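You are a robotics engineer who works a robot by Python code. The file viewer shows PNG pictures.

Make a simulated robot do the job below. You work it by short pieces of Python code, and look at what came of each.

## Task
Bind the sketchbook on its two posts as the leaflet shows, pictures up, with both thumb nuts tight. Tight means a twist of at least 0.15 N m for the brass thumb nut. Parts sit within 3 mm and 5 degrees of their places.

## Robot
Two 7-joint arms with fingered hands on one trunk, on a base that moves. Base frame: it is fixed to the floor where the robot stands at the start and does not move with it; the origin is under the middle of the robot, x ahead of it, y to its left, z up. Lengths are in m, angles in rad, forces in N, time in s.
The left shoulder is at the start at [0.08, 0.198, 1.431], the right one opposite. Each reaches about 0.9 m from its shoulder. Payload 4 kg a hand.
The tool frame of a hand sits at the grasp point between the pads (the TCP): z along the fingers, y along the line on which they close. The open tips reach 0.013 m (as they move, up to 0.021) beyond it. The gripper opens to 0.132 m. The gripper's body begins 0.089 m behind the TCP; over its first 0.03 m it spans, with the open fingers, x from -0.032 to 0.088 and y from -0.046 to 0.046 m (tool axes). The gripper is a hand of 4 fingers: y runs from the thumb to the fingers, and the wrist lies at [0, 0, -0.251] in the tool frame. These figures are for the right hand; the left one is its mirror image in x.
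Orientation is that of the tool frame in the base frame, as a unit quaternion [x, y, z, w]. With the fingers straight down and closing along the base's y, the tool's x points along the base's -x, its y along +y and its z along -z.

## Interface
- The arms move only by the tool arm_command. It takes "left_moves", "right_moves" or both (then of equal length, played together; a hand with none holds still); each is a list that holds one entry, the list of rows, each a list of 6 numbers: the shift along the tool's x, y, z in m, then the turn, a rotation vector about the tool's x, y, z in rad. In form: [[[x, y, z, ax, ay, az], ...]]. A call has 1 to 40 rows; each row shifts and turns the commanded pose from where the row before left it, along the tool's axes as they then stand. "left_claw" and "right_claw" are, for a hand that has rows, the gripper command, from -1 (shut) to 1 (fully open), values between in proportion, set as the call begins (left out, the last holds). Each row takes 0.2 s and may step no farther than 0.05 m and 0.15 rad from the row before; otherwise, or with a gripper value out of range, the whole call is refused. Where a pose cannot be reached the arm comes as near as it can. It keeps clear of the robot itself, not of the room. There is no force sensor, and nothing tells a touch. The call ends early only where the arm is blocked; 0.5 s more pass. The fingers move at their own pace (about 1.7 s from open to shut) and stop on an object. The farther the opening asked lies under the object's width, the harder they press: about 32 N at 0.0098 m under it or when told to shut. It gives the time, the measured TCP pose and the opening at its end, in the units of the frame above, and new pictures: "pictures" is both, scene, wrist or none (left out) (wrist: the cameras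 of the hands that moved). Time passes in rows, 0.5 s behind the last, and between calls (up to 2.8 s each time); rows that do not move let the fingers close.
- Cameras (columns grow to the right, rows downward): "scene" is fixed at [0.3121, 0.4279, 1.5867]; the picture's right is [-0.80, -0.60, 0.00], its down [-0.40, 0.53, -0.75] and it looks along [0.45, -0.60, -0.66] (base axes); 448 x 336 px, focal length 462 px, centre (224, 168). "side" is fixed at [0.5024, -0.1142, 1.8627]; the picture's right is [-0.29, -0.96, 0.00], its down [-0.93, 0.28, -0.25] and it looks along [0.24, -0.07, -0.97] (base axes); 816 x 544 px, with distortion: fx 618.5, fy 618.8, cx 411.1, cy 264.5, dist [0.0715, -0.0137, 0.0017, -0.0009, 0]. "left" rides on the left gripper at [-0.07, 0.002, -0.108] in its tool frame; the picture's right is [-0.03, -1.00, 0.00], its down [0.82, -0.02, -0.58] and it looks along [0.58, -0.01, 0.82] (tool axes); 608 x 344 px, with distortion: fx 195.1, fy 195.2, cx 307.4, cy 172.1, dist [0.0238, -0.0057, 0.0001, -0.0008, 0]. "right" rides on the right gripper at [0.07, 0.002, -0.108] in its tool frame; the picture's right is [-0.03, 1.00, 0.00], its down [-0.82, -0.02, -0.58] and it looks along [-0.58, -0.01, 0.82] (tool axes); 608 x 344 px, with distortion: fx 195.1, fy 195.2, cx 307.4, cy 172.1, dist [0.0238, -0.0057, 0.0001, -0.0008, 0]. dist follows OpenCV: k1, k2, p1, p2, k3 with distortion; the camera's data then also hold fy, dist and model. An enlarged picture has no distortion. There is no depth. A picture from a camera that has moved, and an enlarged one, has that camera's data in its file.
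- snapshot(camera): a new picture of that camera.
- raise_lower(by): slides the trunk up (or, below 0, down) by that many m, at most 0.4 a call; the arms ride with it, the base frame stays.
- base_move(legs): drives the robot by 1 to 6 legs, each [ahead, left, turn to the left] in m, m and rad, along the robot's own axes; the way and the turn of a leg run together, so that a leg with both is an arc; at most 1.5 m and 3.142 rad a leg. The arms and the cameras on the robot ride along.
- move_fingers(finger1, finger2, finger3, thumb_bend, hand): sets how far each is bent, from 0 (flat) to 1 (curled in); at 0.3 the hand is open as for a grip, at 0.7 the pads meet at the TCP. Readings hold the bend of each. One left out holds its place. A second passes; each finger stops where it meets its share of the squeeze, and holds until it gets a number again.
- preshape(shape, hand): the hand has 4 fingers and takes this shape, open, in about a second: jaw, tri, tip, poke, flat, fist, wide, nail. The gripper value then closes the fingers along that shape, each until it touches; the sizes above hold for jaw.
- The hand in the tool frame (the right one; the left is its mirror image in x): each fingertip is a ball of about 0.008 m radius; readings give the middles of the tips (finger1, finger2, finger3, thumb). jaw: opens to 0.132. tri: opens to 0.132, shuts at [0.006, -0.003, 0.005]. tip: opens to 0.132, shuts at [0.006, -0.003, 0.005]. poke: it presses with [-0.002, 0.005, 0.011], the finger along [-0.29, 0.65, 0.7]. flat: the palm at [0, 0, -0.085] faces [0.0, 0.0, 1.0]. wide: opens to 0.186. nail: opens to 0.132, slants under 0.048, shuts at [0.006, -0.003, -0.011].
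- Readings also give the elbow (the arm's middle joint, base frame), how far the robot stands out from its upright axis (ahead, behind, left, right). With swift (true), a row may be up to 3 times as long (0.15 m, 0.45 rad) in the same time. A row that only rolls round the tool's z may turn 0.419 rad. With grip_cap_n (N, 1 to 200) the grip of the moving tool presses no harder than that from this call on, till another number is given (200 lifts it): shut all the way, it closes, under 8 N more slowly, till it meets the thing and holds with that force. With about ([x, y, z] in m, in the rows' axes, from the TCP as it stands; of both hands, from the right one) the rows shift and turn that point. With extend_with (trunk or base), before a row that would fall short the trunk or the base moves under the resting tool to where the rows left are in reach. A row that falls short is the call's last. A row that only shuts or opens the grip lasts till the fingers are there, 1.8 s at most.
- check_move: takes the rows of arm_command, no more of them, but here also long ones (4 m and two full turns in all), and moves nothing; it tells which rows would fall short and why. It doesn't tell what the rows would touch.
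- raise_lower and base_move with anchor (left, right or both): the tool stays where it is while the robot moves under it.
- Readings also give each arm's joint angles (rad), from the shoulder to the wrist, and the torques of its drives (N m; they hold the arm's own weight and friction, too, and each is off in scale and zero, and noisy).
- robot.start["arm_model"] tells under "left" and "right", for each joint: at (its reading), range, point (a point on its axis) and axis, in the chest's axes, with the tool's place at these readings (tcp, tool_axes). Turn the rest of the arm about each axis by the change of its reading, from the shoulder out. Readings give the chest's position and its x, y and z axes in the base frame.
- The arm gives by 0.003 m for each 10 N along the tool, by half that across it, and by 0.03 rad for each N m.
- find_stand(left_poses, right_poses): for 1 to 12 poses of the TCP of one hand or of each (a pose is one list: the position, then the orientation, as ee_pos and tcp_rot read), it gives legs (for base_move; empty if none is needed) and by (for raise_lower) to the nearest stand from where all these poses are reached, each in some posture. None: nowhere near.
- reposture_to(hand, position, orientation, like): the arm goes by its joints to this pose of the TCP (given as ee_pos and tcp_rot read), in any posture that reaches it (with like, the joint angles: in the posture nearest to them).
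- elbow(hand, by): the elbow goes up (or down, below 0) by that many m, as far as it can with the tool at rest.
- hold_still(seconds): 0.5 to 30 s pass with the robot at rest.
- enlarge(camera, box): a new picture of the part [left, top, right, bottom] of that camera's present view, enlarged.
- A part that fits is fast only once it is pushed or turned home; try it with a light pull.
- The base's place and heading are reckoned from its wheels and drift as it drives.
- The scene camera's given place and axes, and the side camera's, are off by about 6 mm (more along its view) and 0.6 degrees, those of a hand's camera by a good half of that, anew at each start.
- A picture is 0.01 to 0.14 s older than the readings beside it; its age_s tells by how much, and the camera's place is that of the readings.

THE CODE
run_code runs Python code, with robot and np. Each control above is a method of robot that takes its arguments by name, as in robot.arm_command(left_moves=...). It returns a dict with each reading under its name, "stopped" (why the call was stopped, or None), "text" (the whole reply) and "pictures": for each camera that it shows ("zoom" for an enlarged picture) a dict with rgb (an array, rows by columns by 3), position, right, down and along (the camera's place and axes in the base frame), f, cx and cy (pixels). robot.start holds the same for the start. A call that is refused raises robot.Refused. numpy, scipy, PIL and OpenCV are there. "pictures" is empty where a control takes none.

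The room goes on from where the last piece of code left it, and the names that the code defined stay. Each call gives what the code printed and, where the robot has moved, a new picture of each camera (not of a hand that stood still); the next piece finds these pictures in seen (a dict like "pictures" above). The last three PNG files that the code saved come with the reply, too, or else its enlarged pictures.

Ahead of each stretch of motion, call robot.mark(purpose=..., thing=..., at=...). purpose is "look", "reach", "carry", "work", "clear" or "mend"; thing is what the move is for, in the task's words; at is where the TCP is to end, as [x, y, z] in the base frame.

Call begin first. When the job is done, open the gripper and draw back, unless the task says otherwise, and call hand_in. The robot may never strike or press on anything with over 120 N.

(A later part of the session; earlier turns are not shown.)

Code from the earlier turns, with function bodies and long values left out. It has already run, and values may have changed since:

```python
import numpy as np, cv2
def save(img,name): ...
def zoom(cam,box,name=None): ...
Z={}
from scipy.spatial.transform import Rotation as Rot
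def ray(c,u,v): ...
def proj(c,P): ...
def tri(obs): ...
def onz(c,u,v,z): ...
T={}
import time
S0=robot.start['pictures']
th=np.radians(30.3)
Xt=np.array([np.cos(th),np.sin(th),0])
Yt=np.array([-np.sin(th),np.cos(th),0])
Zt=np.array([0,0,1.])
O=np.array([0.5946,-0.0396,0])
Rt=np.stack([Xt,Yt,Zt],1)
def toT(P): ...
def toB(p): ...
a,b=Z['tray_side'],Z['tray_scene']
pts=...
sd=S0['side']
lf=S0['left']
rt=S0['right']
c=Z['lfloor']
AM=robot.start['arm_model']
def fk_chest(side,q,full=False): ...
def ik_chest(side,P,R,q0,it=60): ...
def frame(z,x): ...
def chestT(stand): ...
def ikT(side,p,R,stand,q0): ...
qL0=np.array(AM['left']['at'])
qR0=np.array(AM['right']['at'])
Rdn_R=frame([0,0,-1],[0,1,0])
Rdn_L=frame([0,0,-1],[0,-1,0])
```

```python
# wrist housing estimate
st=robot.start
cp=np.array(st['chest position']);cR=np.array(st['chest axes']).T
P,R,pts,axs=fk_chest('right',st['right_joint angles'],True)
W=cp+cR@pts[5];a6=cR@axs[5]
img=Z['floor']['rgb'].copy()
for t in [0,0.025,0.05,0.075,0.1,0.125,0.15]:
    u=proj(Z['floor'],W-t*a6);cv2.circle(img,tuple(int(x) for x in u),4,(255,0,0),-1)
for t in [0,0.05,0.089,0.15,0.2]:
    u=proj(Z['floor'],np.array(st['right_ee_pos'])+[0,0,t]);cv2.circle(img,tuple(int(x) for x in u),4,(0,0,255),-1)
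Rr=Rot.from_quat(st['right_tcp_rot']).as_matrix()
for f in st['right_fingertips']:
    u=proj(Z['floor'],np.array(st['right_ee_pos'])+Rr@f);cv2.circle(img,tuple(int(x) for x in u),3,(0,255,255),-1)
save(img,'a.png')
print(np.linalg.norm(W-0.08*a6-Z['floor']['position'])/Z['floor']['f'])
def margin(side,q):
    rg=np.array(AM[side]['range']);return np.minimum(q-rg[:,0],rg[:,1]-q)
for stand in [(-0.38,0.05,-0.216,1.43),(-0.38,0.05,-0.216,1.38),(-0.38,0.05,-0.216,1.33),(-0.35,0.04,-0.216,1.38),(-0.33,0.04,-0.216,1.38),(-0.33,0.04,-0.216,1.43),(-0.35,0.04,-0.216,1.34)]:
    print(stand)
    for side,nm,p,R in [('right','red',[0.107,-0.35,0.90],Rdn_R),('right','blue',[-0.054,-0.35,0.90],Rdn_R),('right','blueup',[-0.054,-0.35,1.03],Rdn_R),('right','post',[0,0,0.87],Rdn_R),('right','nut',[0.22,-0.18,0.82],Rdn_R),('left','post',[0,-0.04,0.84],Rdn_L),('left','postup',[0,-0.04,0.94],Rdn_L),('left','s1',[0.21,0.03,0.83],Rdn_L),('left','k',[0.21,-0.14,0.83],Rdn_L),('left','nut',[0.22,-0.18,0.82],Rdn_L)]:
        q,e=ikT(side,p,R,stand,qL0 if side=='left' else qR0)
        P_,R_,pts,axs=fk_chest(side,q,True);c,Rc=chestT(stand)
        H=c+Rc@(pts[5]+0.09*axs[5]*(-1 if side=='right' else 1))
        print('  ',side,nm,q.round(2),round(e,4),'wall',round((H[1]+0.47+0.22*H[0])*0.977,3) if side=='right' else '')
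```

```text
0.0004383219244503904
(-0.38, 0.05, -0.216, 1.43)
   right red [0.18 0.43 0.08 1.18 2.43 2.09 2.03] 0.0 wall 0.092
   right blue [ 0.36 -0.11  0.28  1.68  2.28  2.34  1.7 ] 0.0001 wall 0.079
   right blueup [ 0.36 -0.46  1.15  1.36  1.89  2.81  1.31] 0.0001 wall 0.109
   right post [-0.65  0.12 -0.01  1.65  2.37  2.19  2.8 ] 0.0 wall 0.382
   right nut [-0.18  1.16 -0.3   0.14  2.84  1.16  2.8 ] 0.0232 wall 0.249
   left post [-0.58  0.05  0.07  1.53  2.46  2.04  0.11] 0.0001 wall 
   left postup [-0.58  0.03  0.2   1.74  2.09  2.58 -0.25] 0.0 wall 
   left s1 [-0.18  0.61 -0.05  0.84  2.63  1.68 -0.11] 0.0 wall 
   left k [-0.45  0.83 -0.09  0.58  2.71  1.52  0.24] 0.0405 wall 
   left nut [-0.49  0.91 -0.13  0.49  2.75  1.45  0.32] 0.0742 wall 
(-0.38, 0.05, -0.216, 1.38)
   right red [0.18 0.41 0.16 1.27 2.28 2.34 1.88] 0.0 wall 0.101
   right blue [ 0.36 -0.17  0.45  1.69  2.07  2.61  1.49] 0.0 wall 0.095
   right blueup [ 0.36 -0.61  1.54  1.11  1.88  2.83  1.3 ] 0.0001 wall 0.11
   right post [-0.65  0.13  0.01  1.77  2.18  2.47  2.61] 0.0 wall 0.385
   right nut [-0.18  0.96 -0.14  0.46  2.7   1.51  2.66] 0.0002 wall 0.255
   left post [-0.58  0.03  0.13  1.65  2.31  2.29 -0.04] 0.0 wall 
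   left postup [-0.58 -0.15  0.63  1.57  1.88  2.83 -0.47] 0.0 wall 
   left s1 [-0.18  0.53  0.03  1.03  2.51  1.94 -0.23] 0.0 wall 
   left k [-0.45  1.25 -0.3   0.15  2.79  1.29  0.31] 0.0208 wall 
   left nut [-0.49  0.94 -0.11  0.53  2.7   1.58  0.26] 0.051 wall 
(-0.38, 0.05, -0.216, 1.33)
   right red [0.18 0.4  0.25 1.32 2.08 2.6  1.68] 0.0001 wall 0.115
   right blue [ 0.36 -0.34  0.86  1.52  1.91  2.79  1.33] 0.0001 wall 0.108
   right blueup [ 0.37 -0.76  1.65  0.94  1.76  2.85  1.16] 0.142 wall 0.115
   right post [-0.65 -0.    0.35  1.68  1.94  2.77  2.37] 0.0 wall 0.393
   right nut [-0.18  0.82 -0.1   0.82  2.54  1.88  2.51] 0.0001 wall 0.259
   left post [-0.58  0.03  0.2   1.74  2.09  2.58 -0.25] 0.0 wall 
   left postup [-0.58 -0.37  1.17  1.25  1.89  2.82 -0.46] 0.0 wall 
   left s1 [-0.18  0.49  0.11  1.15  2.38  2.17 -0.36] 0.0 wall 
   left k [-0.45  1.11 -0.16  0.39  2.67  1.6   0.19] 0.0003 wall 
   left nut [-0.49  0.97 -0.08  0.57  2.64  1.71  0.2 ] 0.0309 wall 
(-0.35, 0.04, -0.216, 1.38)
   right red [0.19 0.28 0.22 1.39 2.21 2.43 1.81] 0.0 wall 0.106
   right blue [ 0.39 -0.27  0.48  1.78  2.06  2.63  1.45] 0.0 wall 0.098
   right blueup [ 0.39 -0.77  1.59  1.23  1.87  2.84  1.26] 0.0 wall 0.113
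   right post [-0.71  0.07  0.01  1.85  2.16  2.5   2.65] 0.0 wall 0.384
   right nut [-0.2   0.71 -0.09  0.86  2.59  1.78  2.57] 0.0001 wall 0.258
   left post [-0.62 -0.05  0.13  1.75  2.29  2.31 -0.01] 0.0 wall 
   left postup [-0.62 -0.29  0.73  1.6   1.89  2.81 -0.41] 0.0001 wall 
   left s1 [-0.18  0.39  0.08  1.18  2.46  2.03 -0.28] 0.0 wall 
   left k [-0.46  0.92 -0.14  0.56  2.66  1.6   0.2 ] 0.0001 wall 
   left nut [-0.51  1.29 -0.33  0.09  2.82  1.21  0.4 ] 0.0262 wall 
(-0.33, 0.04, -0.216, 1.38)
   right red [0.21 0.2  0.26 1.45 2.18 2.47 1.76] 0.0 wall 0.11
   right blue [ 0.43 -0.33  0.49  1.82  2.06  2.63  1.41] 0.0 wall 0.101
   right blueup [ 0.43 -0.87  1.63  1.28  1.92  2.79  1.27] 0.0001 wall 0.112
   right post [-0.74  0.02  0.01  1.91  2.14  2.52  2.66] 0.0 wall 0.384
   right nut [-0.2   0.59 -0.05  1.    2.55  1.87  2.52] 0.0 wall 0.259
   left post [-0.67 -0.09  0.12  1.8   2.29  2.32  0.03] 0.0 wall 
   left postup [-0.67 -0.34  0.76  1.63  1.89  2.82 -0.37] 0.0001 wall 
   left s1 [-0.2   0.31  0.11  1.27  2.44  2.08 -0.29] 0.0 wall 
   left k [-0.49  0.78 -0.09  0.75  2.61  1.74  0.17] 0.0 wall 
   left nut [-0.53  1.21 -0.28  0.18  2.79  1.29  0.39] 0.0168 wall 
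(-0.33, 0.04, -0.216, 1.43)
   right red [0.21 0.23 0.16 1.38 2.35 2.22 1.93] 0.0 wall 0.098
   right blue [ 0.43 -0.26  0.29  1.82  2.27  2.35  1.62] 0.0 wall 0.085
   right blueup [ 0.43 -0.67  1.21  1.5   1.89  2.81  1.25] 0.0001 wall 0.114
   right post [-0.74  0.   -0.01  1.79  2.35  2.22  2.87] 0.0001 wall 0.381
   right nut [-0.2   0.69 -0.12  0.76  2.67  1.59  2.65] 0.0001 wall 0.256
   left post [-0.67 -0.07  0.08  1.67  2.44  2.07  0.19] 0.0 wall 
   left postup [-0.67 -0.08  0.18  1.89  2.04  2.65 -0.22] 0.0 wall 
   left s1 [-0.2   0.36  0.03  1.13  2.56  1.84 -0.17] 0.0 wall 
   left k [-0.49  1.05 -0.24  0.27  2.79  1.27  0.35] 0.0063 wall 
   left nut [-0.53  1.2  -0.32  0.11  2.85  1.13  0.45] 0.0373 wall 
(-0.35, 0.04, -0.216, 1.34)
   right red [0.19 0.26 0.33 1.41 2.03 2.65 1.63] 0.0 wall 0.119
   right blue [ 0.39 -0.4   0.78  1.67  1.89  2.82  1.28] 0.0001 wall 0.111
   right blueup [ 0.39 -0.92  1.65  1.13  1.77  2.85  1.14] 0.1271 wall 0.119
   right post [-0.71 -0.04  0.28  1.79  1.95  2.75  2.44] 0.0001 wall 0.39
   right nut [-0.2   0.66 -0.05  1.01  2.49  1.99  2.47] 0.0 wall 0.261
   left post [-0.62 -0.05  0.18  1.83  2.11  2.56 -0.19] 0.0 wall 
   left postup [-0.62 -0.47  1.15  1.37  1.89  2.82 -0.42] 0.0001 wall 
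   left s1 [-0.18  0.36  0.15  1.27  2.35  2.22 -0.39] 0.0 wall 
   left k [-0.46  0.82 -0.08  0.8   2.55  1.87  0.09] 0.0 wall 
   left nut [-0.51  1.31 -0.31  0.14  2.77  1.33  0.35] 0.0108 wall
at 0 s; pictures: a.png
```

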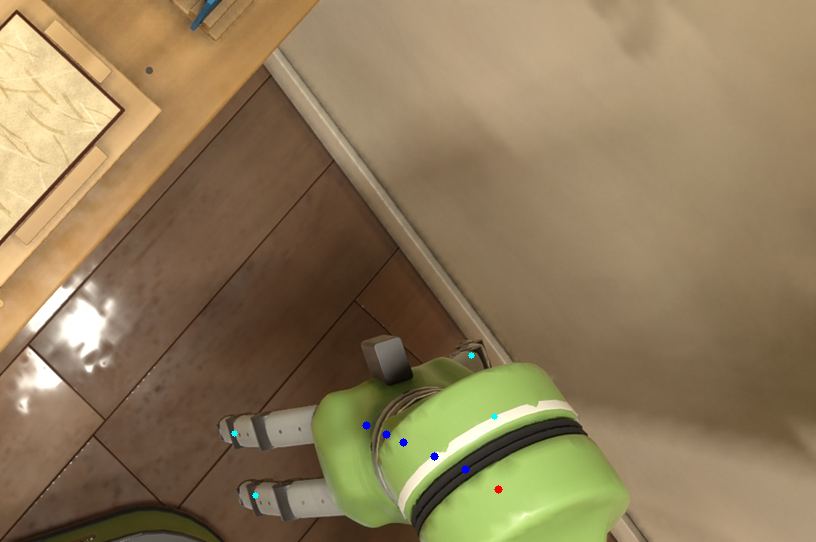

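```python
STAND=(-0.34,0.04,-0.216,1.38)
# page frame: columns eL (spine->fore), eW (bottom->top), n (front); origin: middle between the holes
Rp_rack=np.stack([[0,-1,0],[0,0,1],[-1,0,0]],1).astype(float)
Rp_jig=np.stack([[0,-1,0],[1,0,0],[0,0,1]],1).astype(float)
G_R=frame([0,-1,0],[-1,0,0]); G_p=np.array([0.107,0.035,0.0])
V_R=frame([0,0,-1],[1,0,0]);  V_p=np.array([0.037,0,0.0])
def pageR(psi,tilt): return Rot.from_euler('z',psi,degrees=True).as_matrix()@Rot.from_euler('y',tilt,degrees=True).as_matrix()@Rp_rack
print(pageR(0,90).round(2))
qRr,_=ikT('right',[0.03,-0.35,1.0],Rdn_R,STAND,qR0);qLp,_=ikT('left',[0,-0.04,0.92],Rdn_L,STAND,qL0)
res=[]
for psi in [-30,-45,-60,-75,-90]:
  for tilt in [20,35,50,65]:
    for pos in [(0.0,-0.05,1.0),(0.05,-0.08,1.0),(0.0,-0.12,1.0),(-0.05,-0.05,1.0),(0.05,0.0,1.0)]:
        Rp=pageR(psi,tilt);o=np.array(pos)-Rp@[0.06,0,0]
        qr,er=ikT('right',o+Rp@G_p,Rp@G_R,STAND,qRr);ql,el=ikT('left',o+Rp@V_p,Rp@V_R,STAND,qLp)
        if er<1e-3 and el<1e-3:
            res.append((np.linalg.norm(qr-qRr)+np.linalg.norm(ql-qLp),psi,tilt,pos,qr.round(2),ql.round(2),round(margin('right',qr).min(),2),round(margin('left',ql).min(),2)))
res.sort(key=lambda r:r[0])
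print(qRr,qLp)
for r in res[:25]: print(round(r[0],2),*r[1:])
```

```text
[[ 0.  1. -0.]
 [-1.  0.  0.]
 [ 0.  0.  1.]]
[ 0.2781 -0.3529  1.2244  1.1781  1.8824  2.8224  1.3881] [-0.6443 -0.1908  0.4782  1.7552  1.9071  2.7959 -0.3743]
at 0 s; pictures: none, as the robot has not moved
```

```python
for psi in [-45,-60,-75,-90,-105]:
  for tilt in [0,15,30,45,60]:
    s=''
    for pos in [(0.0,-0.05,0.98),(0.08,-0.05,0.98),(0.0,-0.15,0.98),(0.0,0.05,0.98),(-0.1,-0.05,0.98)]:
        Rp=pageR(psi,tilt);o=np.array(pos)-Rp@[0.06,0,0]
        qr,er=ikT('right',o+Rp@G_p,Rp@G_R,STAND,qRr);ql,el=ikT('left',o+Rp@V_p,Rp@V_R,STAND,qLp)
        s+=' | %.3f %.3f'%(er,el)
        if pos==(0.0,-0.05,0.98): s0=str(qr.round(1))+str(ql.round(1))
    print(psi,tilt,s,s0)
```

```text
-45 0  | 0.011 0.000 | 0.002 0.000 | 0.000 0.000 | 0.073 0.000 | 0.037 0.004 [-0.5 -0.9  1.5  1.5  1.8  2.9  2.9][-0.7 -0.7 -0.1  2.   0.3  0.3  2.7]
-45 15  | 0.040 0.000 | 0.006 0.253 | 0.122 0.000 | 0.049 0.282 | 0.098 0.000 [-0.3 -0.8  1.6  1.   2.   2.9  2.8][-0.7 -0.8  0.2  2.1  2.6  0.2  0.5]
-45 30  | 0.443 0.000 | 0.011 0.113 | 0.588 0.000 | 0.023 0.303 | 0.128 0.000 [-0.1 -1.1  1.6  0.4  1.9  2.9  2.1][-0.6 -0.8  0.2  2.3  2.8  0.8 -0.1]
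-45 45  | 0.310 0.000 | 0.305 0.003 | 0.358 0.000 | 0.280 0.113 | 0.329 0.000 [ 0.   0.5 -0.2  2.  -2.9  2.9 -3. ][-0.6 -0.5  0.1  2.4  2.7  1.4 -0.3]
-45 60  | 0.274 0.000 | 0.273 0.000 | 0.342 0.000 | 0.217 0.000 | 0.300 0.000 [ 0.1  0.5 -0.2  1.6 -2.9  2.9 -3. ][-0.6 -0.4  0.3  2.3  2.4  2.  -0.6]
-60 0  | 0.076 0.000 | 0.053 0.491 | 0.010 0.000 | 0.160 0.282 | 0.135 0.000 [-0.6 -0.8  1.5  1.5  1.7  2.9  3. ][-0.1 -1.1  0.9  1.3  2.2 -1.   1.3]
-60 15  | 0.043 0.408 | 0.034 0.381 | 0.062 0.180 | 0.134 0.279 | 0.081 0.000 [-0.3 -0.9  1.6  1.3  2.   2.9  3. ][ 0.4 -0.8  0.   2.6  2.9  1.6 -1.7]
-60 30  | 0.052 0.222 | 0.015 0.230 | 0.408 0.072 | 0.108 0.254 | 0.101 0.000 [-0.1 -0.8  1.6  0.9  2.2  2.9  2.9][-0.2 -0.7  0.1  2.5  2.9  1.2 -1.1]
-60 45  | 0.289 0.067 | 0.280 0.082 | 0.322 0.000 | 0.279 0.139 | 0.163 0.000 [ 0.1  0.3 -0.2  2.2 -2.9  2.9 -3. ][-0.4 -0.5  0.2  2.4  2.9  1.5 -0.9]
-60 60  | 0.232 0.000 | 0.220 0.000 | 0.291 0.000 | 0.197 0.000 | 0.265 0.000 [ 0.2  0.3 -0.2  1.9 -2.9  2.9 -3. ][-0.5 -0.4  0.3  2.2  2.6  2.1 -1. ]
-75 0  | 0.166 0.405 | 0.139 0.452 | 0.060 0.508 | 0.251 0.268 | 0.259 0.000 [-0.6 -0.9  1.5  1.4  1.5  2.9  3. ][ 0.7 -0.5 -0.1  2.3  2.9  2.3 -2.3]
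-75 15  | 0.128 0.370 | 0.118 0.375 | 0.027 0.354 | 0.220 0.248 | 0.150 0.324 [-0.3 -0.8  1.5  1.4  1.9  2.9  3. ][ 0.5 -0.6 -0.1  2.5  2.9  2.  -2. ]
-75 30  | 0.091 0.265 | 0.097 0.255 | 0.109 0.206 | 0.198 0.205 | 0.098 0.292 [-0.1 -0.8  1.5  1.3  2.3  2.9  3. ][ 0.1 -0.5  0.   2.5  2.9  1.8 -1.6]
-75 45  | 0.052 0.115 | 0.277 0.113 | 0.298 0.067 | 0.181 0.109 | 0.130 0.105 [ 0.1 -0.8  1.5  1.   2.5  2.9  3. ][-0.2 -0.4  0.1  2.4  2.9  1.8 -1.3]
-75 60  | 0.206 0.000 | 0.195 0.000 | 0.249 0.000 | 0.166 0.000 | 0.236 0.000 [ 0.2  0.1 -0.2  2.1 -2.9  2.9 -3. ][-0.4 -0.3  0.4  2.2  2.7  2.2 -1.4]
-90 0  | 0.259 0.372 | 0.227 0.402 | 0.150 0.479 | 0.594 0.222 | 0.460 0.314 [-0.6 -0.8  1.6  1.1  1.4  2.9  3. ][ 0.5 -0.3 -0.1  2.1  2.9  2.4 -2.4]
-90 15  | 0.216 0.326 | 0.204 0.335 | 0.106 0.381 | 0.309 0.195 | 0.263 0.305 [-0.4 -0.8  1.4  1.5  1.8  2.9  3. ][ 0.4 -0.3 -0.1  2.3  2.9  2.2 -2.1]
-90 30  | 0.181 0.241 | 0.187 0.236 | 0.064 0.252 | 0.287 0.144 | 0.164 0.260 [-0.1 -0.7  1.2  1.6  2.2  2.9  3. ][ 0.1 -0.3 -0.1  2.3  2.9  2.1 -1.9]
-90 45  | 0.148 0.113 | 0.175 0.108 | 0.047 0.110 | 0.330 0.053 | 0.089 0.133 [ 0.1 -0.7  1.   1.6  2.5  2.9  3. ][-0.1 -0.2  0.   2.3  2.9  2.1 -1.7]
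-90 60  | 0.197 0.000 | 0.166 0.000 | 0.217 0.000 | 0.019 0.000 | 0.213 0.000 [ 0.3 -0.1 -0.1  2.2 -2.9  2.9 -3. ][-0.3 -0.3  0.4  2.   2.7  2.3 -1.7]
-105 0  | 0.370 0.319 | 0.320 0.329 | 0.243 0.433 | 0.566 0.181 | 0.473 0.294 [-0.6 -0.8  1.6  0.8  1.3  2.9  3. ][ 0.3 -0.1 -0.1  1.8  2.9  2.6 -2.6]
-105 15  | 0.308 0.272 | 0.291 0.274 | 0.195 0.355 | 0.402 0.113 | 0.375 0.268 [-0.4 -0.9  1.6  1.3  1.6  2.9  3. ][ 0.2 -0.1 -0.1  2.   2.9  2.5 -2.3]
-105 30  | 0.273 0.194 | 0.275 0.190 | 0.152 0.247 | 0.470 0.049 | 0.265 0.214 [-0.2 -0.7  1.1  1.8  2.   2.9  3. ][ 0.1 -0.1 -0.1  2.1  2.9  2.4 -2.2]
-105 45  | 0.291 0.079 | 0.322 0.074 | 0.108 0.116 | 0.446 0.000 | 0.158 0.108 [ 0.1 -0.3 -0.   2.4  2.9  2.7  3. ][-0.1 -0.  -0.   2.1  2.9  2.4 -2.1]
-105 60  | 0.207 0.000 | 0.263 0.000 | 0.199 0.000 | 0.363 0.000 | 0.097 0.000 [ 0.3 -0.2 -0.1  2.3  2.9  2.8  3. ][-0.3 -0.2  0.5  1.9  2.7  2.5 -2.1]
at 0 s; pictures: none, as the robot has not moved
```

```python
rng=np.random.default_rng(0)
def path_ik(side,p0,R0,p1,R1,stand,q,n=8):
    rv=Rot.from_matrix(R1@R0.T).as_rotvec();worst=0;trav=0;qs=[]
    for s in np.linspace(0,1,n+1)[1:]:
        qn,e=ikT(side,np.array(p0)*(1-s)+np.array(p1)*s,Rot.from_rotvec(rv*s).as_matrix()@R0,stand,q)
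        worst=max(worst,e);trav+=np.linalg.norm(qn-q);q=qn;qs.append(q)
        if e>2e-3: break
    return q,worst,trav,np.array(qs)
t0=time.time();res=[]
for stand in [(-0.34,0.04,-0.216,1.40)]:
  qRr,_=ikT('right',[0.03,-0.35,1.02],Rdn_R,stand,qR0);qLp,_=ikT('left',[0,-0.04,0.92],Rdn_L,stand,qL0)
  for k in range(260):
    psi=rng.uniform(-60,0);tilt=rng.uniform(-5,30);pos=np.array([rng.uniform(-0.02,0.18),rng.uniform(-0.2,0.05),rng.uniform(0.98,1.03)])
    Rp=pageR(psi,tilt);o=pos-Rp@[0.06,0,0]
    qr,er,tr,_=path_ik('right',[0.03,-0.35,1.02],Rdn_R,o+Rp@G_p,Rp@G_R,stand,qRr,2)
    if er>1e-3: continue
    ql,el,tl,qs=path_ik('left',[0,-0.04,0.92],Rdn_L,o+Rp@V_p,Rp@V_R,stand,qLp,5)
    if el>1e-3: continue
    res.append((tr+tl,round(psi),round(tilt),pos.round(2),qr.round(2),ql.round(2),round(margin('right',qr)[[0,1,2,3,4,6]].min(),2),round(min(margin('left',q)[[0,1,2,3,4,6]].min() for q in qs),2)))
res.sort(key=lambda r:r[0])
print(time.time()-t0,len(res))
for r in res[:40]: print(round(r[0],2),*r[1:])
```

```text
20.460243940353394 105
3.02 -9 5 [ 0.03 -0.19  0.99] [-0.03 -0.57  1.55  0.99  1.87  2.83  1.84] [-1.32  0.04 -0.05  1.55  1.16  1.65  1.1 ] 0.11 0.4
3.05 -3 2 [ 0.08 -0.19  0.99] [-0.04 -0.31  1.32  1.    1.94  2.76  1.82] [-1.21  0.17 -0.08  1.36  1.09  1.63  1.2 ] 0.34 0.37
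3.09 -7 3 [ 0.1  -0.18  1.02] [-0.08 -0.24  1.46  0.77  1.89  2.81  1.87] [-1.13  0.06 -0.05  1.58  1.21  1.46  1.11] 0.2 0.4
3.2 -10 12 [ 0.08 -0.14  0.99] [-0.16 -0.25  1.51  0.59  1.91  2.83  2.  ] [-1.16 -0.13 -0.03  1.78  1.39  1.46  1.02] 0.15 0.42
3.22 -11 15 [ 0.08 -0.14  0.98] [-0.16 -0.18  1.5   0.46  1.91  2.83  2.01] [-1.14 -0.14 -0.03  1.81  1.48  1.43  0.97] 0.15 0.43
3.22 -1 4 [ 0.15 -0.16  1.01] [-0.14  0.04  1.2   0.71  1.94  2.76  1.88] [-1.03  0.11 -0.06  1.51  1.22  1.47  1.13] 0.45 0.39
3.24 -15 16 [ 0.09 -0.2   1.02] [-0.01 -0.05  1.6   0.23  1.88  2.85  1.92] [-1.12 -0.01 -0.    1.77  1.58  1.38  0.83] 0.06 0.45
3.29 -9 -2 [ 0.06 -0.16  1.  ] [-0.12 -0.54  1.35  1.26  1.91  2.79  1.96] [-1.25 -0.01 -0.08  1.54  1.03  1.58  1.24] 0.3 0.38
3.39 -10 14 [ 0.11 -0.11  0.99] [-0.22  0.    1.34  0.47  1.93  2.83  2.08] [-1.   -0.18 -0.03  1.86  1.54  1.27  0.99] 0.32 0.42
3.41 -25 18 [ 0.07 -0.17  0.99] [-0.03 -0.19  1.62  0.32  1.94  2.85  2.13] [-1.05 -0.17 -0.02  1.91  1.79  1.12  0.83] 0.03 0.44
3.41 -7 14 [ 0.12 -0.09  1.02] [-0.27  0.1   1.42  0.29  1.92  2.84  2.06] [-0.97 -0.22  0.01  1.95  1.56  1.34  0.87] 0.24 0.47
3.42 0 22 [ 0.15 -0.14  0.99] [-0.19  0.5   0.91  0.25  1.9   2.8   1.88] [-0.97  0.03  0.    1.7   1.59  1.53  0.81] 0.21 0.46
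3.42 -21 7 [ 0.09 -0.19  1.01] [-0.02 -0.29  1.52  0.7   1.9   2.83  2.06] [-1.07 -0.06 -0.06  1.74  1.47  1.08  1.13] 0.14 0.39
3.44 -2 18 [ 0.16 -0.13  1.  ] [-0.2   0.45  0.96  0.32  1.91  2.8   1.93] [-0.92  0.   -0.01  1.73  1.58  1.4   0.86] 0.29 0.45
3.45 -4 14 [ 0.16 -0.12  1.02] [-0.22  0.37  1.09  0.33  1.92  2.8   1.97] [-0.9  -0.04 -0.    1.79  1.56  1.33  0.87] 0.3 0.45
3.48 -4 10 [ 0.13 -0.07  0.99] [-0.31  0.1   1.16  0.6   1.94  2.8   2.08] [-0.94 -0.18 -0.04  1.82  1.42  1.3   1.09] 0.5 0.41
3.49 -7 -2 [-0.02 -0.13  1.  ] [-0.21 -0.87  1.4   1.56  1.88  2.82  1.99] [-1.51 -0.1  -0.05  1.59  0.89  1.97  1.04] 0.25 0.36
3.49 -5 16 [ 0.13 -0.06  1.03] [-0.32  0.21  1.37  0.19  1.93  2.84  2.08] [-0.92 -0.26  0.04  2.01  1.61  1.36  0.8 ] 0.16 0.46
3.49 -5 24 [ 0.15 -0.17  0.99] [-0.11  0.59  0.85  0.19  1.89  2.81  1.88] [-0.96  0.1   0.    1.68  1.7   1.45  0.74] 0.16 0.46
3.5 -9 4 [ 0.17 -0.17  1.02] [-0.11  0.14  1.15  0.67  1.94  2.77  1.99] [-0.93  0.08 -0.07  1.59  1.36  1.17  1.17] 0.51 0.39
3.5 -12 6 [ 0.14 -0.14  1.  ] [-0.16 -0.01  1.22  0.72  1.92  2.8   2.07] [-0.96 -0.06 -0.07  1.7   1.4   1.13  1.19] 0.44 0.39
3.51 -4 12 [ 0.16 -0.09  1.02] [-0.28  0.27  1.16  0.42  1.93  2.81  2.05] [-0.87 -0.14 -0.01  1.86  1.54  1.25  0.95] 0.39 0.44
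3.55 -2 11 [ 0.17 -0.19  0.98] [-0.08  0.35  0.9   0.57  1.97  2.7   1.89] [-0.99  0.23 -0.08  1.39  1.38  1.38  1.13] 0.54 0.38
3.55 -14 -4 [ 0.09 -0.15  1.02] [-0.15 -0.42  1.35  1.19  1.89  2.8   2.07] [-1.1  -0.08 -0.08  1.64  1.08  1.28  1.35] 0.31 0.37
3.55 -8 6 [ 0.08 -0.05  1.02] [-0.38 -0.31  1.55  0.71  1.91  2.83  2.19] [-1.09 -0.35 -0.03  1.97  1.3   1.38  1.11] 0.11 0.42
3.58 -16 20 [ 0.17 -0.17  1.02] [-0.08  0.5   1.01  0.2   1.92  2.84  2.03] [-0.85  0.01 -0.    1.8   1.89  1.14  0.68] 0.17 0.45
3.6 -13 3 [ 0.16 -0.19  1.  ] [-0.08  0.05  1.1   0.82  1.95  2.75  2.03] [-0.96  0.08 -0.09  1.52  1.3   1.11  1.3 ] 0.56 0.36
3.6 -8 11 [ 0.15 -0.07  1.03] [-0.31  0.17  1.3   0.38  1.92  2.83  2.13] [-0.85 -0.25 -0.    1.97  1.61  1.14  0.93] 0.35 0.45
3.61 -28 19 [ 0.13 -0.17  1.01] [-0.04  0.17  1.36  0.22  1.97  2.84  2.21] [-0.82 -0.12 -0.01  1.91  2.11  0.89  0.6 ] 0.18 0.44
3.61 -5 -3 [ 0.14 -0.1   1.02] [-0.28 -0.11  1.19  1.01  1.93  2.76  2.09] [-0.94 -0.1  -0.08  1.68  1.12  1.26  1.33] 0.47 0.38
3.63 -9 1 [ 0.08 -0.05  1.02] [-0.39 -0.42  1.51  0.95  1.88  2.83  2.2 ] [-1.12 -0.35 -0.05  1.92  1.18  1.39  1.21] 0.15 0.41
3.64 -24 18 [ 0.16 -0.18  1.02] [-0.04  0.38  1.16  0.22  1.95  2.84  2.14] [-0.8  -0.02 -0.01  1.84  2.05  0.94  0.62] 0.18 0.44
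3.65 -11 -5 [ 0.15 -0.19  1.02] [-0.07 -0.09  1.12  1.07  1.97  2.72  2.02] [-0.99  0.13 -0.1   1.42  1.07  1.21  1.43] 0.54 0.35
3.7 -15 -3 [ 0.03 -0.11  1.02] [-0.28 -0.74  1.52  1.32  1.85  2.84  2.19] [-1.28 -0.27 -0.06  1.82  1.06  1.47  1.25] 0.13 0.4
3.71 -18 10 [ 0.15 -0.12  1.01] [-0.19  0.08  1.29  0.51  1.94  2.83  2.2 ] [-0.82 -0.18 -0.04  1.89  1.7   0.89  1.  ] 0.37 0.41
3.71 -2 -3 [ 0.14 -0.08  0.99] [-0.31 -0.08  1.01  1.12  1.99  2.7   2.12] [-0.97 -0.08 -0.09  1.58  1.06  1.39  1.37] 0.65 0.36
3.71 -27 16 [ 0.15 -0.16  1.  ] [-0.08  0.19  1.22  0.38  1.98  2.83  2.24] [-0.77 -0.11 -0.04  1.86  2.05  0.77  0.73] 0.35 0.42
3.73 -13 11 [ 0.13 -0.06  1.03] [-0.33  0.04  1.45  0.38  1.94  2.84  2.22] [-0.84 -0.34 -0.    2.05  1.66  1.05  0.94] 0.21 0.4
3.73 -6 -3 [ 0.02 -0.04  1.02] [-0.48 -0.71  1.5   1.33  1.84  2.84  2.23] [-1.39 -0.36 -0.04  1.86  0.94  1.81  1.12] 0.16 0.39
3.73 -26 12 [ 0.16 -0.18  1.01] [-0.06  0.17  1.24  0.44  1.95  2.83  2.2 ] [-0.79 -0.06 -0.05  1.81  1.94  0.75  0.84] 0.41 0.41
at 0 s; pictures: none, as the robot has not moved
```

```python
def arm_pts(side,q,stand):
    P_,R_,pts,axs=fk_chest(side,q,True);c,Rc=chestT(stand)
    L=[pts[1],pts[2],pts[3],pts[4],pts[5],P_-R_[:,2]*0.12]
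    out=np.vstack([np.linspace(L[i],L[i+1],8) for i in range(5)])
    return c+out@Rc.T
def armdist(ql,qr,stand):
    A=arm_pts('left',ql,stand)[:-6];B=arm_pts('right',qr,stand)[:-6]
    return np.linalg.norm(A[:,None]-B[None],axis=2).min()
stand=(-0.34,0.04,-0.216,1.40)
for psi,tilt,pos in [(-5,6,(0.1,-0.15,1.01)),(-15,5,(0.12,-0.15,1.01)),(-20,5,(0.12,-0.14,1.01)),(-20,5,(0.14,-0.17,1.01)),(-20,0,(0.12,-0.14,1.01)),(-15,0,(0.12,-0.12,1.01)),(-15,5,(0.14,-0.12,1.01)),(-25,5,(0.12,-0.17,1.01))]:
    Rp=pageR(psi,tilt);o=np.array(pos)-Rp@[0.06,0,0]
    qr,er,tr,_=path_ik('right',[0.03,-0.35,1.02],Rdn_R,o+Rp@G_p,Rp@G_R,stand,qRr,3)
    ql,el,tl,qs=path_ik('left',[0,-0.04,0.92],Rdn_L,o+Rp@V_p,Rp@V_R,stand,qLp,6)
    ql2,el2=ikT('left',o+Rp@(V_p+[0,0,0.06]),Rp@V_R,stand,ql)
    print(psi,tilt,pos,qr.round(2),ql.round(2),ql2.round(2),round(er+el+el2,4),round(tr+tl,2),'clear',round(armdist(ql,qr,stand),3),round(armdist(ql2,qr,stand),3))
```

```text
-5 6 (0.1, -0.15, 1.01) [-0.15 -0.22  1.47  0.68  1.91  2.8   1.92] [-1.13 -0.02 -0.02  1.65  1.25  1.5   1.07] [-1.31 -0.08  0.01  1.69  1.15  1.74  0.97] 0.0001 3.13 clear 0.197 0.195
-15 5 (0.12, -0.15, 1.01) [-0.14 -0.17  1.4   0.73  1.92  2.8   2.1 ] [-1.   -0.1  -0.05  1.74  1.39  1.12  1.18] [-1.18 -0.21 -0.02  1.83  1.3   1.34  1.12] 0.0001 3.49 clear 0.218 0.219
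-20 5 (0.12, -0.14, 1.01) [-0.16 -0.19  1.41  0.75  1.92  2.81  2.2 ] [-0.93 -0.17 -0.05  1.81  1.46  0.93  1.22] [-1.11 -0.3  -0.02  1.91  1.37  1.15  1.18] 0.0001 3.71 clear 0.232 0.237
-20 5 (0.14, -0.17, 1.01) [-0.1  -0.07  1.31  0.71  1.94  2.79  2.15] [-0.91 -0.07 -0.06  1.72  1.48  0.91  1.21] [-1.07 -0.2  -0.03  1.83  1.4   1.1   1.17] 0.0001 3.69 clear 0.225 0.227
-20 0 (0.12, -0.14, 1.01) [-0.18 -0.26  1.34  0.97  1.91  2.79  2.22] [-0.93 -0.16 -0.08  1.75  1.27  0.93  1.4 ] [-1.11 -0.28 -0.05  1.83  1.21  1.15  1.34] 0.0001 3.89 clear 0.234 0.241
-15 0 (0.12, -0.12, 1.01) [-0.23 -0.24  1.33  0.95  1.92  2.78  2.19] [-0.96 -0.17 -0.07  1.75  1.24  1.07  1.35] [-1.16 -0.28 -0.04  1.81  1.17  1.32  1.28] 0.0001 3.76 clear 0.229 0.234
-15 5 (0.14, -0.12, 1.01) [-0.21 -0.06  1.3   0.71  1.94  2.79  2.18] [-0.89 -0.16 -0.05  1.8   1.44  0.99  1.21] [-1.08 -0.28 -0.02  1.89  1.35  1.22  1.16] 0.0001 3.7 clear 0.228 0.232
-25 5 (0.12, -0.17, 1.01) [-0.09 -0.2   1.42  0.75  1.92  2.82  2.21] [-0.91 -0.13 -0.06  1.78  1.52  0.81  1.22] [-1.07 -0.27 -0.03  1.89  1.44  1.    1.2 ] 0.0001 3.78 clear 0.234 0.24
at 0 s; pictures: none, as the robot has not moved
```

```python
Z['posts_scene']=zoom('scene',[218,238,292,294],'a.png')
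Z['nuts_scene']=zoom('scene',[132,180,206,236],'b.png')
Z['nuts_side']=zoom('side',[262,185,398,276],'c.png')
Z['posts_side']=zoom('side',[285,335,421,426])
Z['all_side']=zoom('side',[200,140,580,440])
for k in ['posts_scene','nuts_scene','nuts_side','posts_side']: print(k,Z[k]['f'])
```

```text
posts_scene 2769.5
nuts_scene 2769.5
nuts_side 3688.7
posts_side 3708.7
at 0 s; pictures: a.png, b.png, c.png
```

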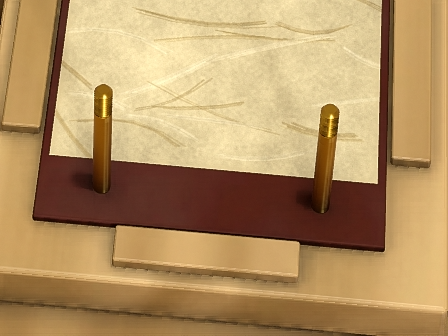

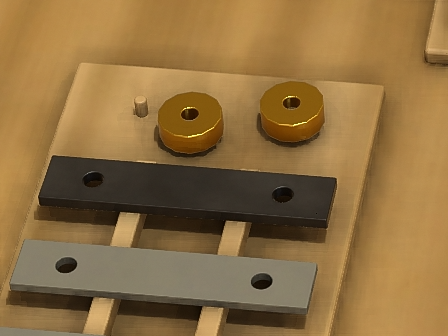

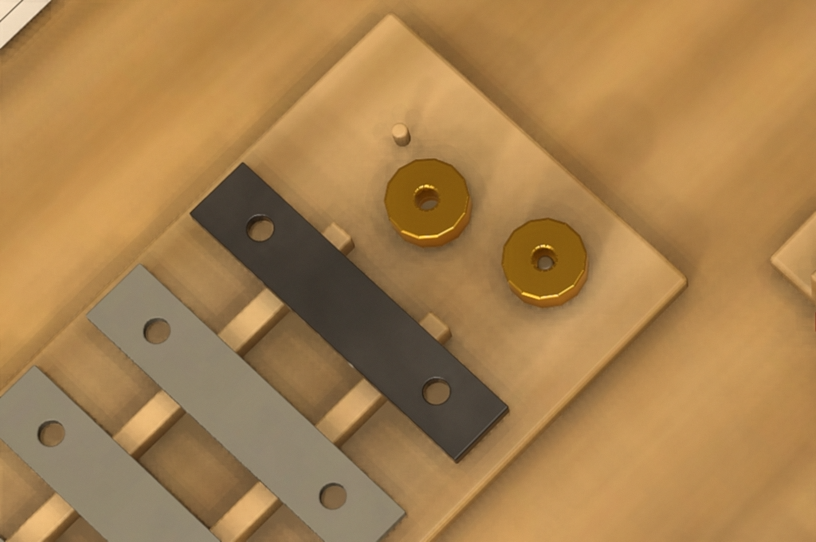

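```python
tgt=toB([-0.34,0.04,0]);phi=th-0.216
V=np.array([[np.sin(phi)/phi,-(1-np.cos(phi))/phi],[(1-np.cos(phi))/phi,np.sin(phi)/phi]])
leg=np.linalg.solve(V,tgt[:2]);print(tgt,phi,leg)
robot.mark(purpose='reach',thing='yellow page',at=[float(x) for x in toB([-0.025,-0.294,1.0])])
r=robot.base_move(legs=[[float(leg[0]),float(leg[1]),float(phi)]])
print(r['stopped'],r['robot x, y, heading'])
r=robot.raise_lower(by=-0.035)
print(r['text'])
ST=r
```

```text
[ 0.2809 -0.1766  0.    ] 0.31283476335428184 [ 0.2509 -0.2191]
None [0.2843, -0.1745, 0.313]
clock: 3.9
left_ee_pos: [0.6382, -0.0082, 1.0029]
left_tcp_rot: [-0.157, 0.988, 0.0, -0.001]
left_finger_gap: 0.132
left_shape: jaw
left_bend: [0.3, 0.3, 0.3, 0.3]
left_fingertips: [[-0.0189, 0.0736, 0.0044], [0.018, 0.074, 0.0054], [0.0183, -0.0742, 0.0052], [-0.0184, -0.0737, 0.0053]]
left_joint angles: [-0.45, -0.545, 1.255, 1.33, 1.915, 2.787, -2.347]
left_joint torques: [0.09, 7.28, 12.72, 7.09, -0.01, -0.12, -0.03]
left_elbow: [0.352, 0.0322, 1.1496]
right_ee_pos: [0.7276, -0.3029, 1.0027]
right_tcp_rot: [-0.156, 0.988, 0.0, -0.001]
right_finger_gap: 0.132
right_shape: jaw
right_bend: [0.3, 0.3, 0.3, 0.3]
right_fingertips: [[0.018, 0.0739, 0.0048], [-0.018, 0.0749, 0.0041], [-0.0185, -0.0739, 0.0049], [0.0178, -0.0746, 0.0051]]
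right_joint angles: [0.199, -0.691, 1.285, 1.449, 1.908, 2.794, 0.138]
right_joint torques: [0.18, 6.24, 11.3, 6.82, 0.03, 0.08, -0.09]
right_elbow: [0.4432, -0.336, 1.1479]
trunk travel left (down, up): [-0.805, 0.035]
robot x, y, heading: [0.2842, -0.1744, 0.314]
stands out: [0.48, 0.275, 0.311, 0.341]
chest position: [0.2882, -0.1734, 1.3961]
chest axes: [[0.9513, 0.3082, -0.001], [-0.3082, 0.9513, 0.0003], [0.001, 0.0, 1.0]]
at 4 s; pictures: scene, right, left, side
```

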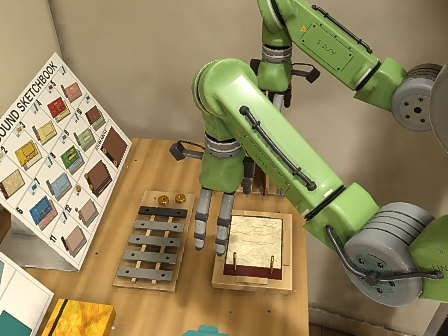

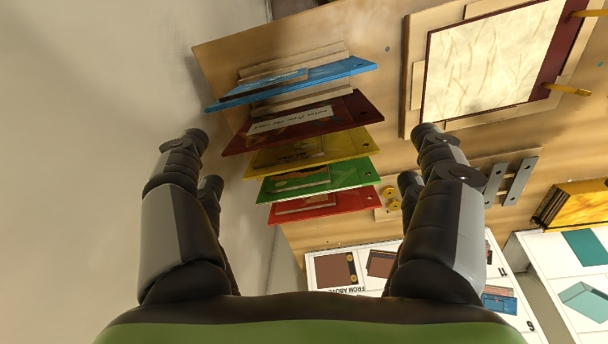

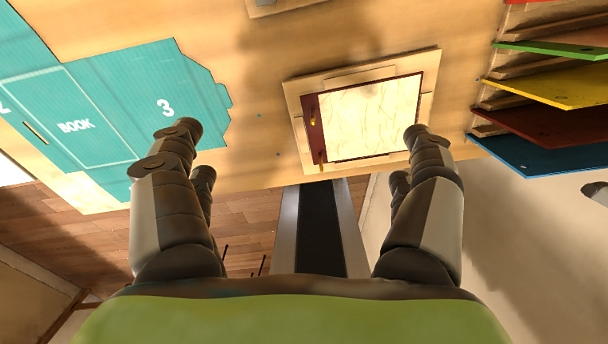

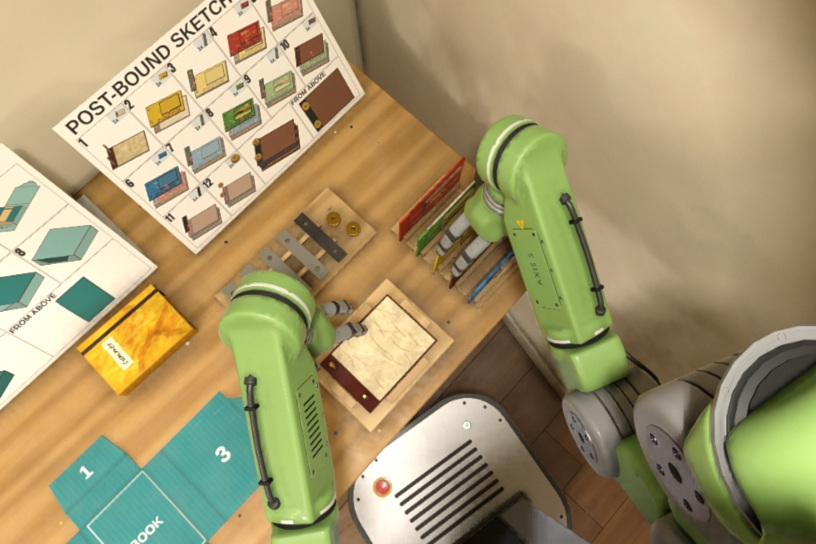

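```python
S1=dict(seen)
def zoomw(cam,box,name=None):
    z=zoom(cam,box,name); z['st']=dict(ST); z['cam']=cam; return z
Z['L1_jig']=zoomw('left',[268,40,468,180],'a.png')
Z['R1_rack']=zoomw('right',[185,35,425,230],'b.png')
Z['R1_jig']=zoomw('right',[395,0,608,145],'c.png')
for k in ['L1_jig','R1_rack','R1_jig']: print(k,{a:b for a,b in Z[k].items() if a not in('rgb','st')},Z[k]['rgb'].shape)
```

```text
L1_jig {'position': array([0.7044, 0.0144, 1.11  ]), 'right': array([ 0.3306, -0.9438,  0.0003]), 'down': array([-0.7693, -0.2693,  0.5794]), 'along': array([-0.5467, -0.1918, -0.8151]), 'f': 486.7, 'cx': 154.9, 'cy': 325.9, 'age_s': 0.05, 'cam': 'left'} (346, 608, 3)
R1_rack {'position': array([ 0.6614, -0.3235,  1.1097]), 'right': array([-0.2851,  0.9585,  0.0001]), 'down': array([0.7839, 0.2331, 0.5755]), 'along': array([ 0.5515,  0.1642, -0.8179]), 'f': 348.6, 'cx': 307.8, 'cy': 242.3, 'age_s': 0.036, 'cam': 'right'} (346, 608, 3)
R1_jig {'position': array([ 0.6614, -0.3235,  1.1097]), 'right': array([-0.2851,  0.9585,  0.0001]), 'down': array([0.7839, 0.2331, 0.5755]), 'along': array([ 0.5515,  0.1642, -0.8179]), 'f': 472.6, 'cx': -122.5, 'cy': 409.9, 'age_s': 0.036, 'cam': 'right'} (346, 608, 3)
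at 4 s; pictures: a.png, b.png, c.png
```

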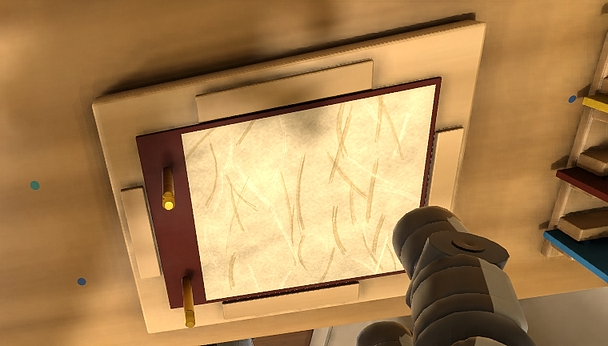

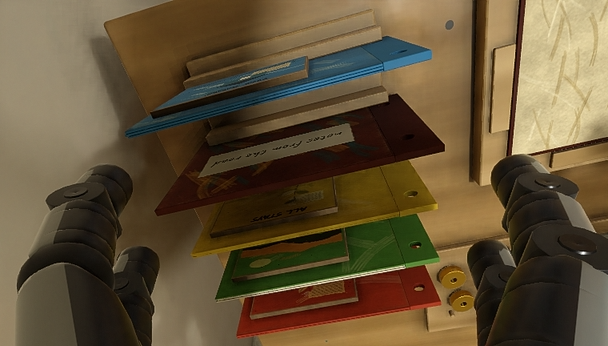

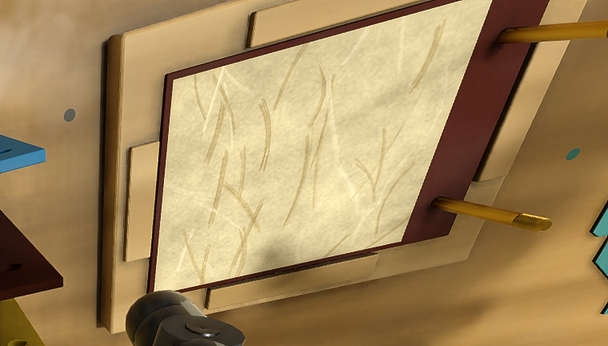

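```python
from scipy.optimize import least_squares
for k,z in Z.items():
    if 'cam' not in z:
        z['cam']='side' if abs(z['position'][2]-1.8627)<1e-3 else 'scene' if abs(z['position'][2]-1.5867)<1e-3 else None
def blob(z,u,v,r=9):
    im=z['rgb'].astype(float);H,W=im.shape[:2]
    for it in range(2):
        u0,v0=int(round(u)),int(round(v))
        ys,xs=np.mgrid[max(0,v0-r):min(H,v0+r+1),max(0,u0-r):min(W,u0+r+1)]
        p=im[ys,xs];d=np.hypot(xs-u,ys-v)
        bg=np.median(p[(d>r-2)&(d<=r)],0);fg=np.median(p[d<1.8],0)
        w=np.clip(((p-bg)@(fg-bg))/((fg-bg)@(fg-bg)),0,1)*(d<=r);w[w<0.3]=0
        u,v=(w*xs).sum()/w.sum(),(w*ys).sum()/w.sum()
    return float(u),float(v)
OBS=[]  # (shot, landmark, u, v, sigma)
def add(shot,lm,u,v,sig=1.0,b=0):
    if b: u,v=blob(Z[shot],u,v,b)
    global OBS
    OBS=[o for o in OBS if not(o[0]==shot and o[1]==lm)]+[(shot,lm,u,v,sig)]
for lm,uv in {'d_teal':(153,434),'d_blue':(267,520),'d_yel':(406,513),'d_grey':(627,167),'d_blue2':(579,11)}.items(): add('jig_side',lm,*uv,0.5,10 if lm!='d_blue2' else 6)
add('tray_side','d_dark',193,199,0.5,9);add('tray_side','d_white',77,513,0.5,9)
add('jig_scene','d_yel',359,305,0.6,7);add('tray_scene','d_dark',60,206,0.6,7)
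add('L1_jig','d_teal',35,185,0.5,8);add('L1_jig','d_blue',81,281,0.5,7);add('L1_jig','d_blue2',572,99,0.6,6)
add('R1_jig','d_grey',69,115,0.5,10);add('R1_jig','d_teal',573,154,0.5,11);add('R1_rack','d_grey',450,25,0.5,9)
for k,(p,q) in {'cov_spine_far':((215,300),(118,249)),'cov_spine_near':((377,458),(314,267)),'cov_fore_far':((431,77),(144,50)),'cov_fore_near':((592,226),(318,63))}.items():
    add('jig_side',k,*p,1.2);add('jig_scene',k,*q,1.2)
add('L1_jig','cov_spine_far',136,136,1.2);add('L1_jig','cov_spine_near',170,308,1.2);add('L1_jig','cov_fore_far',441,77,1.2)
add('R1_jig','cov_fore_near',165,74,1.5)
# end paper corners
for k,(p,q) in {'ep_sf':((252,268),(127,215)),'ep_sn':((407,417),(310,231)),'ep_ff':((431,83),(148,53)),'ep_fn':((586,226),(314,66))}.items():
    add('jig_side',k,*p,1);add('jig_scene',k,*q,1)
add('L1_jig','ep_sf',181,134);add('L1_jig','ep_sn',206,299);add('L1_jig','ep_ff',436,85);add('R1_jig','ep_fn',174,79);add('R1_jig','ep_sf',402,242)
for k,(p,q) in {'red_ts':((177,237),(103,166)),'red_tf':((390,23),(128,41)),'green_ts':((237,292),(164,178)),'green_tf':((451,74),(182,44)),'yel_ts':((301,348),(221,179)),'yel_tf':((514,126),(237,46)),'cov_ts':((356,402),(280,174)),'cov_tf':((578,167),(288,41)),'blue_ts':((429,462),(345,190)),'blue_tf':((639,235),(347,54))}.items():
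    add('rack_side',k,*p,1.5);add('rack_scene',k,*q,3)
for k,p in {'red_ts':(440,304),'red_tf':(237,335),'green_ts':(439,260),'green_tf':(216,299),'yel_ts':(437,206),'yel_tf':(191,254),'cov_ts':(445,149),'cov_tf':(156,212),'blue_ts':(431,55),'blue_tf':(126,133)}.items(): add('R1_rack',k,*p,1.5)
for k,(p,q) in {'s1a':((215,358),(146,257)),'s1b':((308,449),(247,266)),'s2a':((273,303),(161,209)),'s2b':((365,392),(259,218)),'s3a':((329,249),(176,165)),'s3b':((421,336),(270,173)),'s4a':((384,195),(189,124)),'s4b':((476,282),(281,131)),'ka':((438,142),(202,84)),'kb':((530,227),(290,91)),'n1':((525,126),(247,53)),'n2':((586,157),(295,48))}.items():
    add('tray_side',k,*p,0.8);add('tray_scene',k,*q,0.8)
CAL={c:np.zeros(6) for c in ['side','scene','left','right']}
def corr(z,cal=None):
    d=(cal or CAL)[z['cam']];R=np.stack([z['right'],z['down'],z['along']],1)
    U,_,Vt=np.linalg.svd(R);R=U@Vt
    R2=R@Rot.from_rotvec(d[3:]).as_matrix();c=dict(z)
    c['position']=np.array(z['position'])+R@d[:3];c['right'],c['down'],c['along']=R2.T
    return c
LM={}
PLANES=[lambda n:n.startswith('d_'),lambda n:n.startswith('ep_'),lambda n:n in('cov_spine_far','cov_spine_near','cov_fore_far','cov_fore_near'),lambda n:len(n)==3 and n[0]=='s' and n[2] in 'ab',lambda n:n[-3:] in('_ts','_tf') and not n.startswith('cov')]
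def ba(verbose=True):
    names=sorted({o[1] for o in OBS});cams=list(CAL)
    for n in names:
        if n not in LM:
            ob=[(corr(Z[o[0]]),o[2],o[3]) for o in OBS if o[1]==n]
            LM[n]=onz(*ob[0],0.803) if n.startswith('d_') or len(ob)<2 else tri(ob)[0]
    groups=[[i for i,n in enumerate(names) if f(n)] for f in PLANES];groups=[g for g in groups if len(g)>1]
    shots=sorted({o[0] for o in OBS})
    so={s:[o for o in OBS if o[0]==s] for s in shots}
    idx={s:[names.index(o[1]) for o in so[s]] for s in shots};uv={s:np.array([o[2:4] for o in so[s]]) for s in shots};sg={s:np.array([o[4] for o in so[s]]) for s in shots}
    poses=sorted({round(Z[s]['st']['clock'],2) for s in shots if Z[s]['cam'] in('left','right')})
    pk=sorted({(Z[s]['cam'],tuple(np.round(Z[s]['position'],4))) for s in shots if Z[s]['cam'] in('left','right')})
    def res(x,det=False):
        cal={c:x[6*i:6*i+6] for i,c in enumerate(cams)};pe=x[24:24+6*len(pk)].reshape(-1,6);L=x[24+6*len(pk):].reshape(-1,3);out=[];D={}
        for s in shots:
            z=Z[s];cc=dict(cal)
            if z['cam'] in('left','right'): cc[z['cam']]=cal[z['cam']]+pe[pk.index((z['cam'],tuple(np.round(z['position'],4))))]
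            e=proj(corr(z,cc),L[idx[s]])-uv[s];D[s]=e;out.append((e/sg[s][:,None]).ravel())
        if det: return D
        for c in cams: out.append(cal[c]/(np.array([.01,.01,.012,.012,.012,.012]) if c in('side','scene') else np.array([.002,.002,.003,.004,.004,.004])))
        out.append((pe/np.array([.0004]*3+[.0012]*3)).ravel())
        for g in groups: out.append((L[g,2]-L[g,2].mean())/0.0003)
        return np.concatenate(out)
    x0=np.concatenate([CAL[c] for c in cams]+[np.zeros(6*len(pk))]+[LM[n] for n in names])
    s=least_squares(res,x0,loss='soft_l1',f_scale=2,x_scale=0.001)
    for i,c in enumerate(cams): CAL[c]=s.x[6*i:6*i+6]
    L=s.x[24+6*len(pk):].reshape(-1,3)
    for n,p in zip(names,L): LM[n]=p
    if verbose:
        D=res(s.x,True)
        for sh in shots:
            print(sh,'rms %.2f'%np.sqrt((D[sh]**2).mean()),[(o[1],e.round(1).tolist()) for o,e in zip(so[sh],D[sh]) if np.linalg.norm(e)>2.2*o[4]])
        for c in cams: print(c,(CAL[c][:3]*1000).round(1),np.degrees(CAL[c][3:]).round(2))
ba()
for n in LM: print(n,toT(LM[n]))
```

```text
L1_jig rms 0.41 []
R1_jig rms 0.55 []
R1_rack rms 0.51 []
jig_scene rms 0.46 []
jig_side rms 0.42 []
rack_scene rms 1.63 []
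rack_side rms 0.41 []
tray_scene rms 0.22 []
tray_side rms 0.14 []
side [-2.4  3.9  7.1] [ 0.19  0.06 -0.22]
scene [-5.8  2.3 -7.4] [0.39 0.33 0.3 ]
left [ 1.1 -0.7 -3.7] [-0.06  0.08 -0.32]
right [ 0.6 -1.7 -0.9] [ 0.04 -0.16 -0.03]
blue_tf [-0.0545 -0.3813  0.9327]
blue_ts [-0.0541 -0.2296  0.9327]
cov_fore_far [ 0.0575 -0.1461  0.836 ]
cov_fore_near [-0.0567 -0.1464  0.836 ]
cov_spine_far [0.0578 0.0129 0.836 ]
cov_spine_near [-0.0565  0.0131  0.836 ]
cov_tf [-0.0113 -0.3853  0.9382]
cov_ts [-0.0115 -0.2265  0.9412]
d_blue [-0.0355  0.073   0.8162]
d_blue2 [ 0.0279 -0.2294  0.8163]
d_dark [ 0.33   -0.0244  0.8163]
d_grey [-0.048  -0.1843  0.8162]
d_teal [0.0363 0.0828 0.8162]
d_white [0.2457 0.1379 0.8163]
d_yel [-0.0847  0.0226  0.8163]
ep_ff [ 0.0547 -0.1433  0.8373]
ep_fn [-0.0542 -0.1432  0.8374]
ep_sf [ 0.0551 -0.0112  0.8375]
ep_sn [-0.0536 -0.0115  0.8372]
green_tf [ 0.0656 -0.3819  0.9326]
green_ts [ 0.0663 -0.2293  0.9327]
ka [ 0.2462 -0.1392  0.8374]
kb [ 0.1745 -0.1392  0.8374]
n1 [ 0.2181 -0.179   0.8359]
n2 [ 0.1804 -0.1892  0.8359]
red_tf [ 0.1053 -0.3814  0.9326]
red_ts [ 0.1061 -0.23    0.9327]
s1a [0.2467 0.0285 0.8367]
s1b [0.1743 0.0284 0.8367]
s2a [ 0.2465 -0.0137  0.8367]
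s2b [ 0.1744 -0.0136  0.8367]
s3a [ 0.2461 -0.0555  0.8367]
s3b [ 0.1745 -0.0556  0.8367]
s4a [ 0.2464 -0.0973  0.8367]
s4b [ 0.1741 -0.0972  0.8367]
yel_tf [ 0.0253 -0.3824  0.9326]
yel_ts [ 0.0259 -0.2296  0.9327]
at 4 s; pictures: none, as the robot has not moved
```

```python
def C(k): return corr(Z[k]) if isinstance(k,str) else corr(k)
def onplane(c,u,v,P0,n):
    o,d=ray(c,u,v);return o+d*((np.array(P0)-o)@n)/(d@n)
Z['R1_rackz']=zoomw('right',[225,115,395,230],'a.png')
for nm,(p,q) in {'yel_blk_spine':((589,303),(337,208)),'green_blk_spine':((480,206),(348,255)),'red_blk_spine':((368,110),(357,297))}.items():
    P,e=tri([(C('rackA'),*p),(C('R1_rack'),*q)]);print(nm,toT(P),e)
for nm,q,X in [('yel',(205,233),0.0259),('green',(232,277),0.066),('red',(250,314),0.106),('blue s',(307,73),-0.054),('blue f',(152,113),-0.054)]:
    print(nm,toT(onplane(C('R1_rack'),*q,toB([X-0.0066,0,0]),Xt)))
for nm,q,X in [('yel',(411,194),0.0259),('green',(416,245),0.066),('red',(418,289),0.106),('cov',(408,137),-0.0115)]:
    print('hole',nm,toT(onplane(C('R1_rack'),*q,toB([X-0.002,0,0]),Xt)))
for nm,(p,q) in {'post_far':((251,299),(169,205)),'post_near':((358,403),(191,324))}.items():
    P,e=tri([(C('jig_side'),*p),(C('L1_jig'),*q)]);print(nm,toT(P),e)
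for q in [(104,85),(331,104)]: print(toT(onplane(C('posts_scene'),*q,toB([0,0,0]),Yt)))
for q in [(102,190),(321,209)]: print(toT(onz(C('posts_scene'),*q,0.836)))
for q in [(104,119),(329,137)]: print('thread end',toT(onplane(C('posts_scene'),*q,toB([0,0.003,0]),Yt)))
```

```text
yel_blk_spine [ 0.0211 -0.2859  0.9192] [0.0003, 0.0003]
green_blk_spine [ 0.0601 -0.2861  0.9182] [0.0002, 0.0002]
red_blk_spine [ 0.1002 -0.286   0.9186] [0.0003, 0.0003]
yel [ 0.0193 -0.3738  0.919 ]
green [ 0.0594 -0.3704  0.9187]
red [ 0.0994 -0.3709  0.9178]
blue s [-0.0606 -0.2851  0.9383]
blue f [-0.0606 -0.3633  0.9335]
hole yel [ 0.0239 -0.2402  0.9166]
hole green [ 0.064  -0.2396  0.9163]
hole red [ 0.104  -0.2411  0.9175]
hole cov [-0.0135 -0.2398  0.9198]
post_far [ 0.0366 -0.0005  0.8887] [0.0003, 0.0003]
post_near [-0.0353 -0.0007  0.8878] [0.0001, 0.0001]
[ 0.0367 -0.      0.8909]
[-0.0351 -0.      0.8912]
[ 0.0365 -0.      0.836 ]
[-0.0356 -0.0003  0.836 ]
thread end [0.0362 0.003  0.8775]
thread end [-0.0354  0.003   0.8784]
at 4 s; pictures: a.png
```

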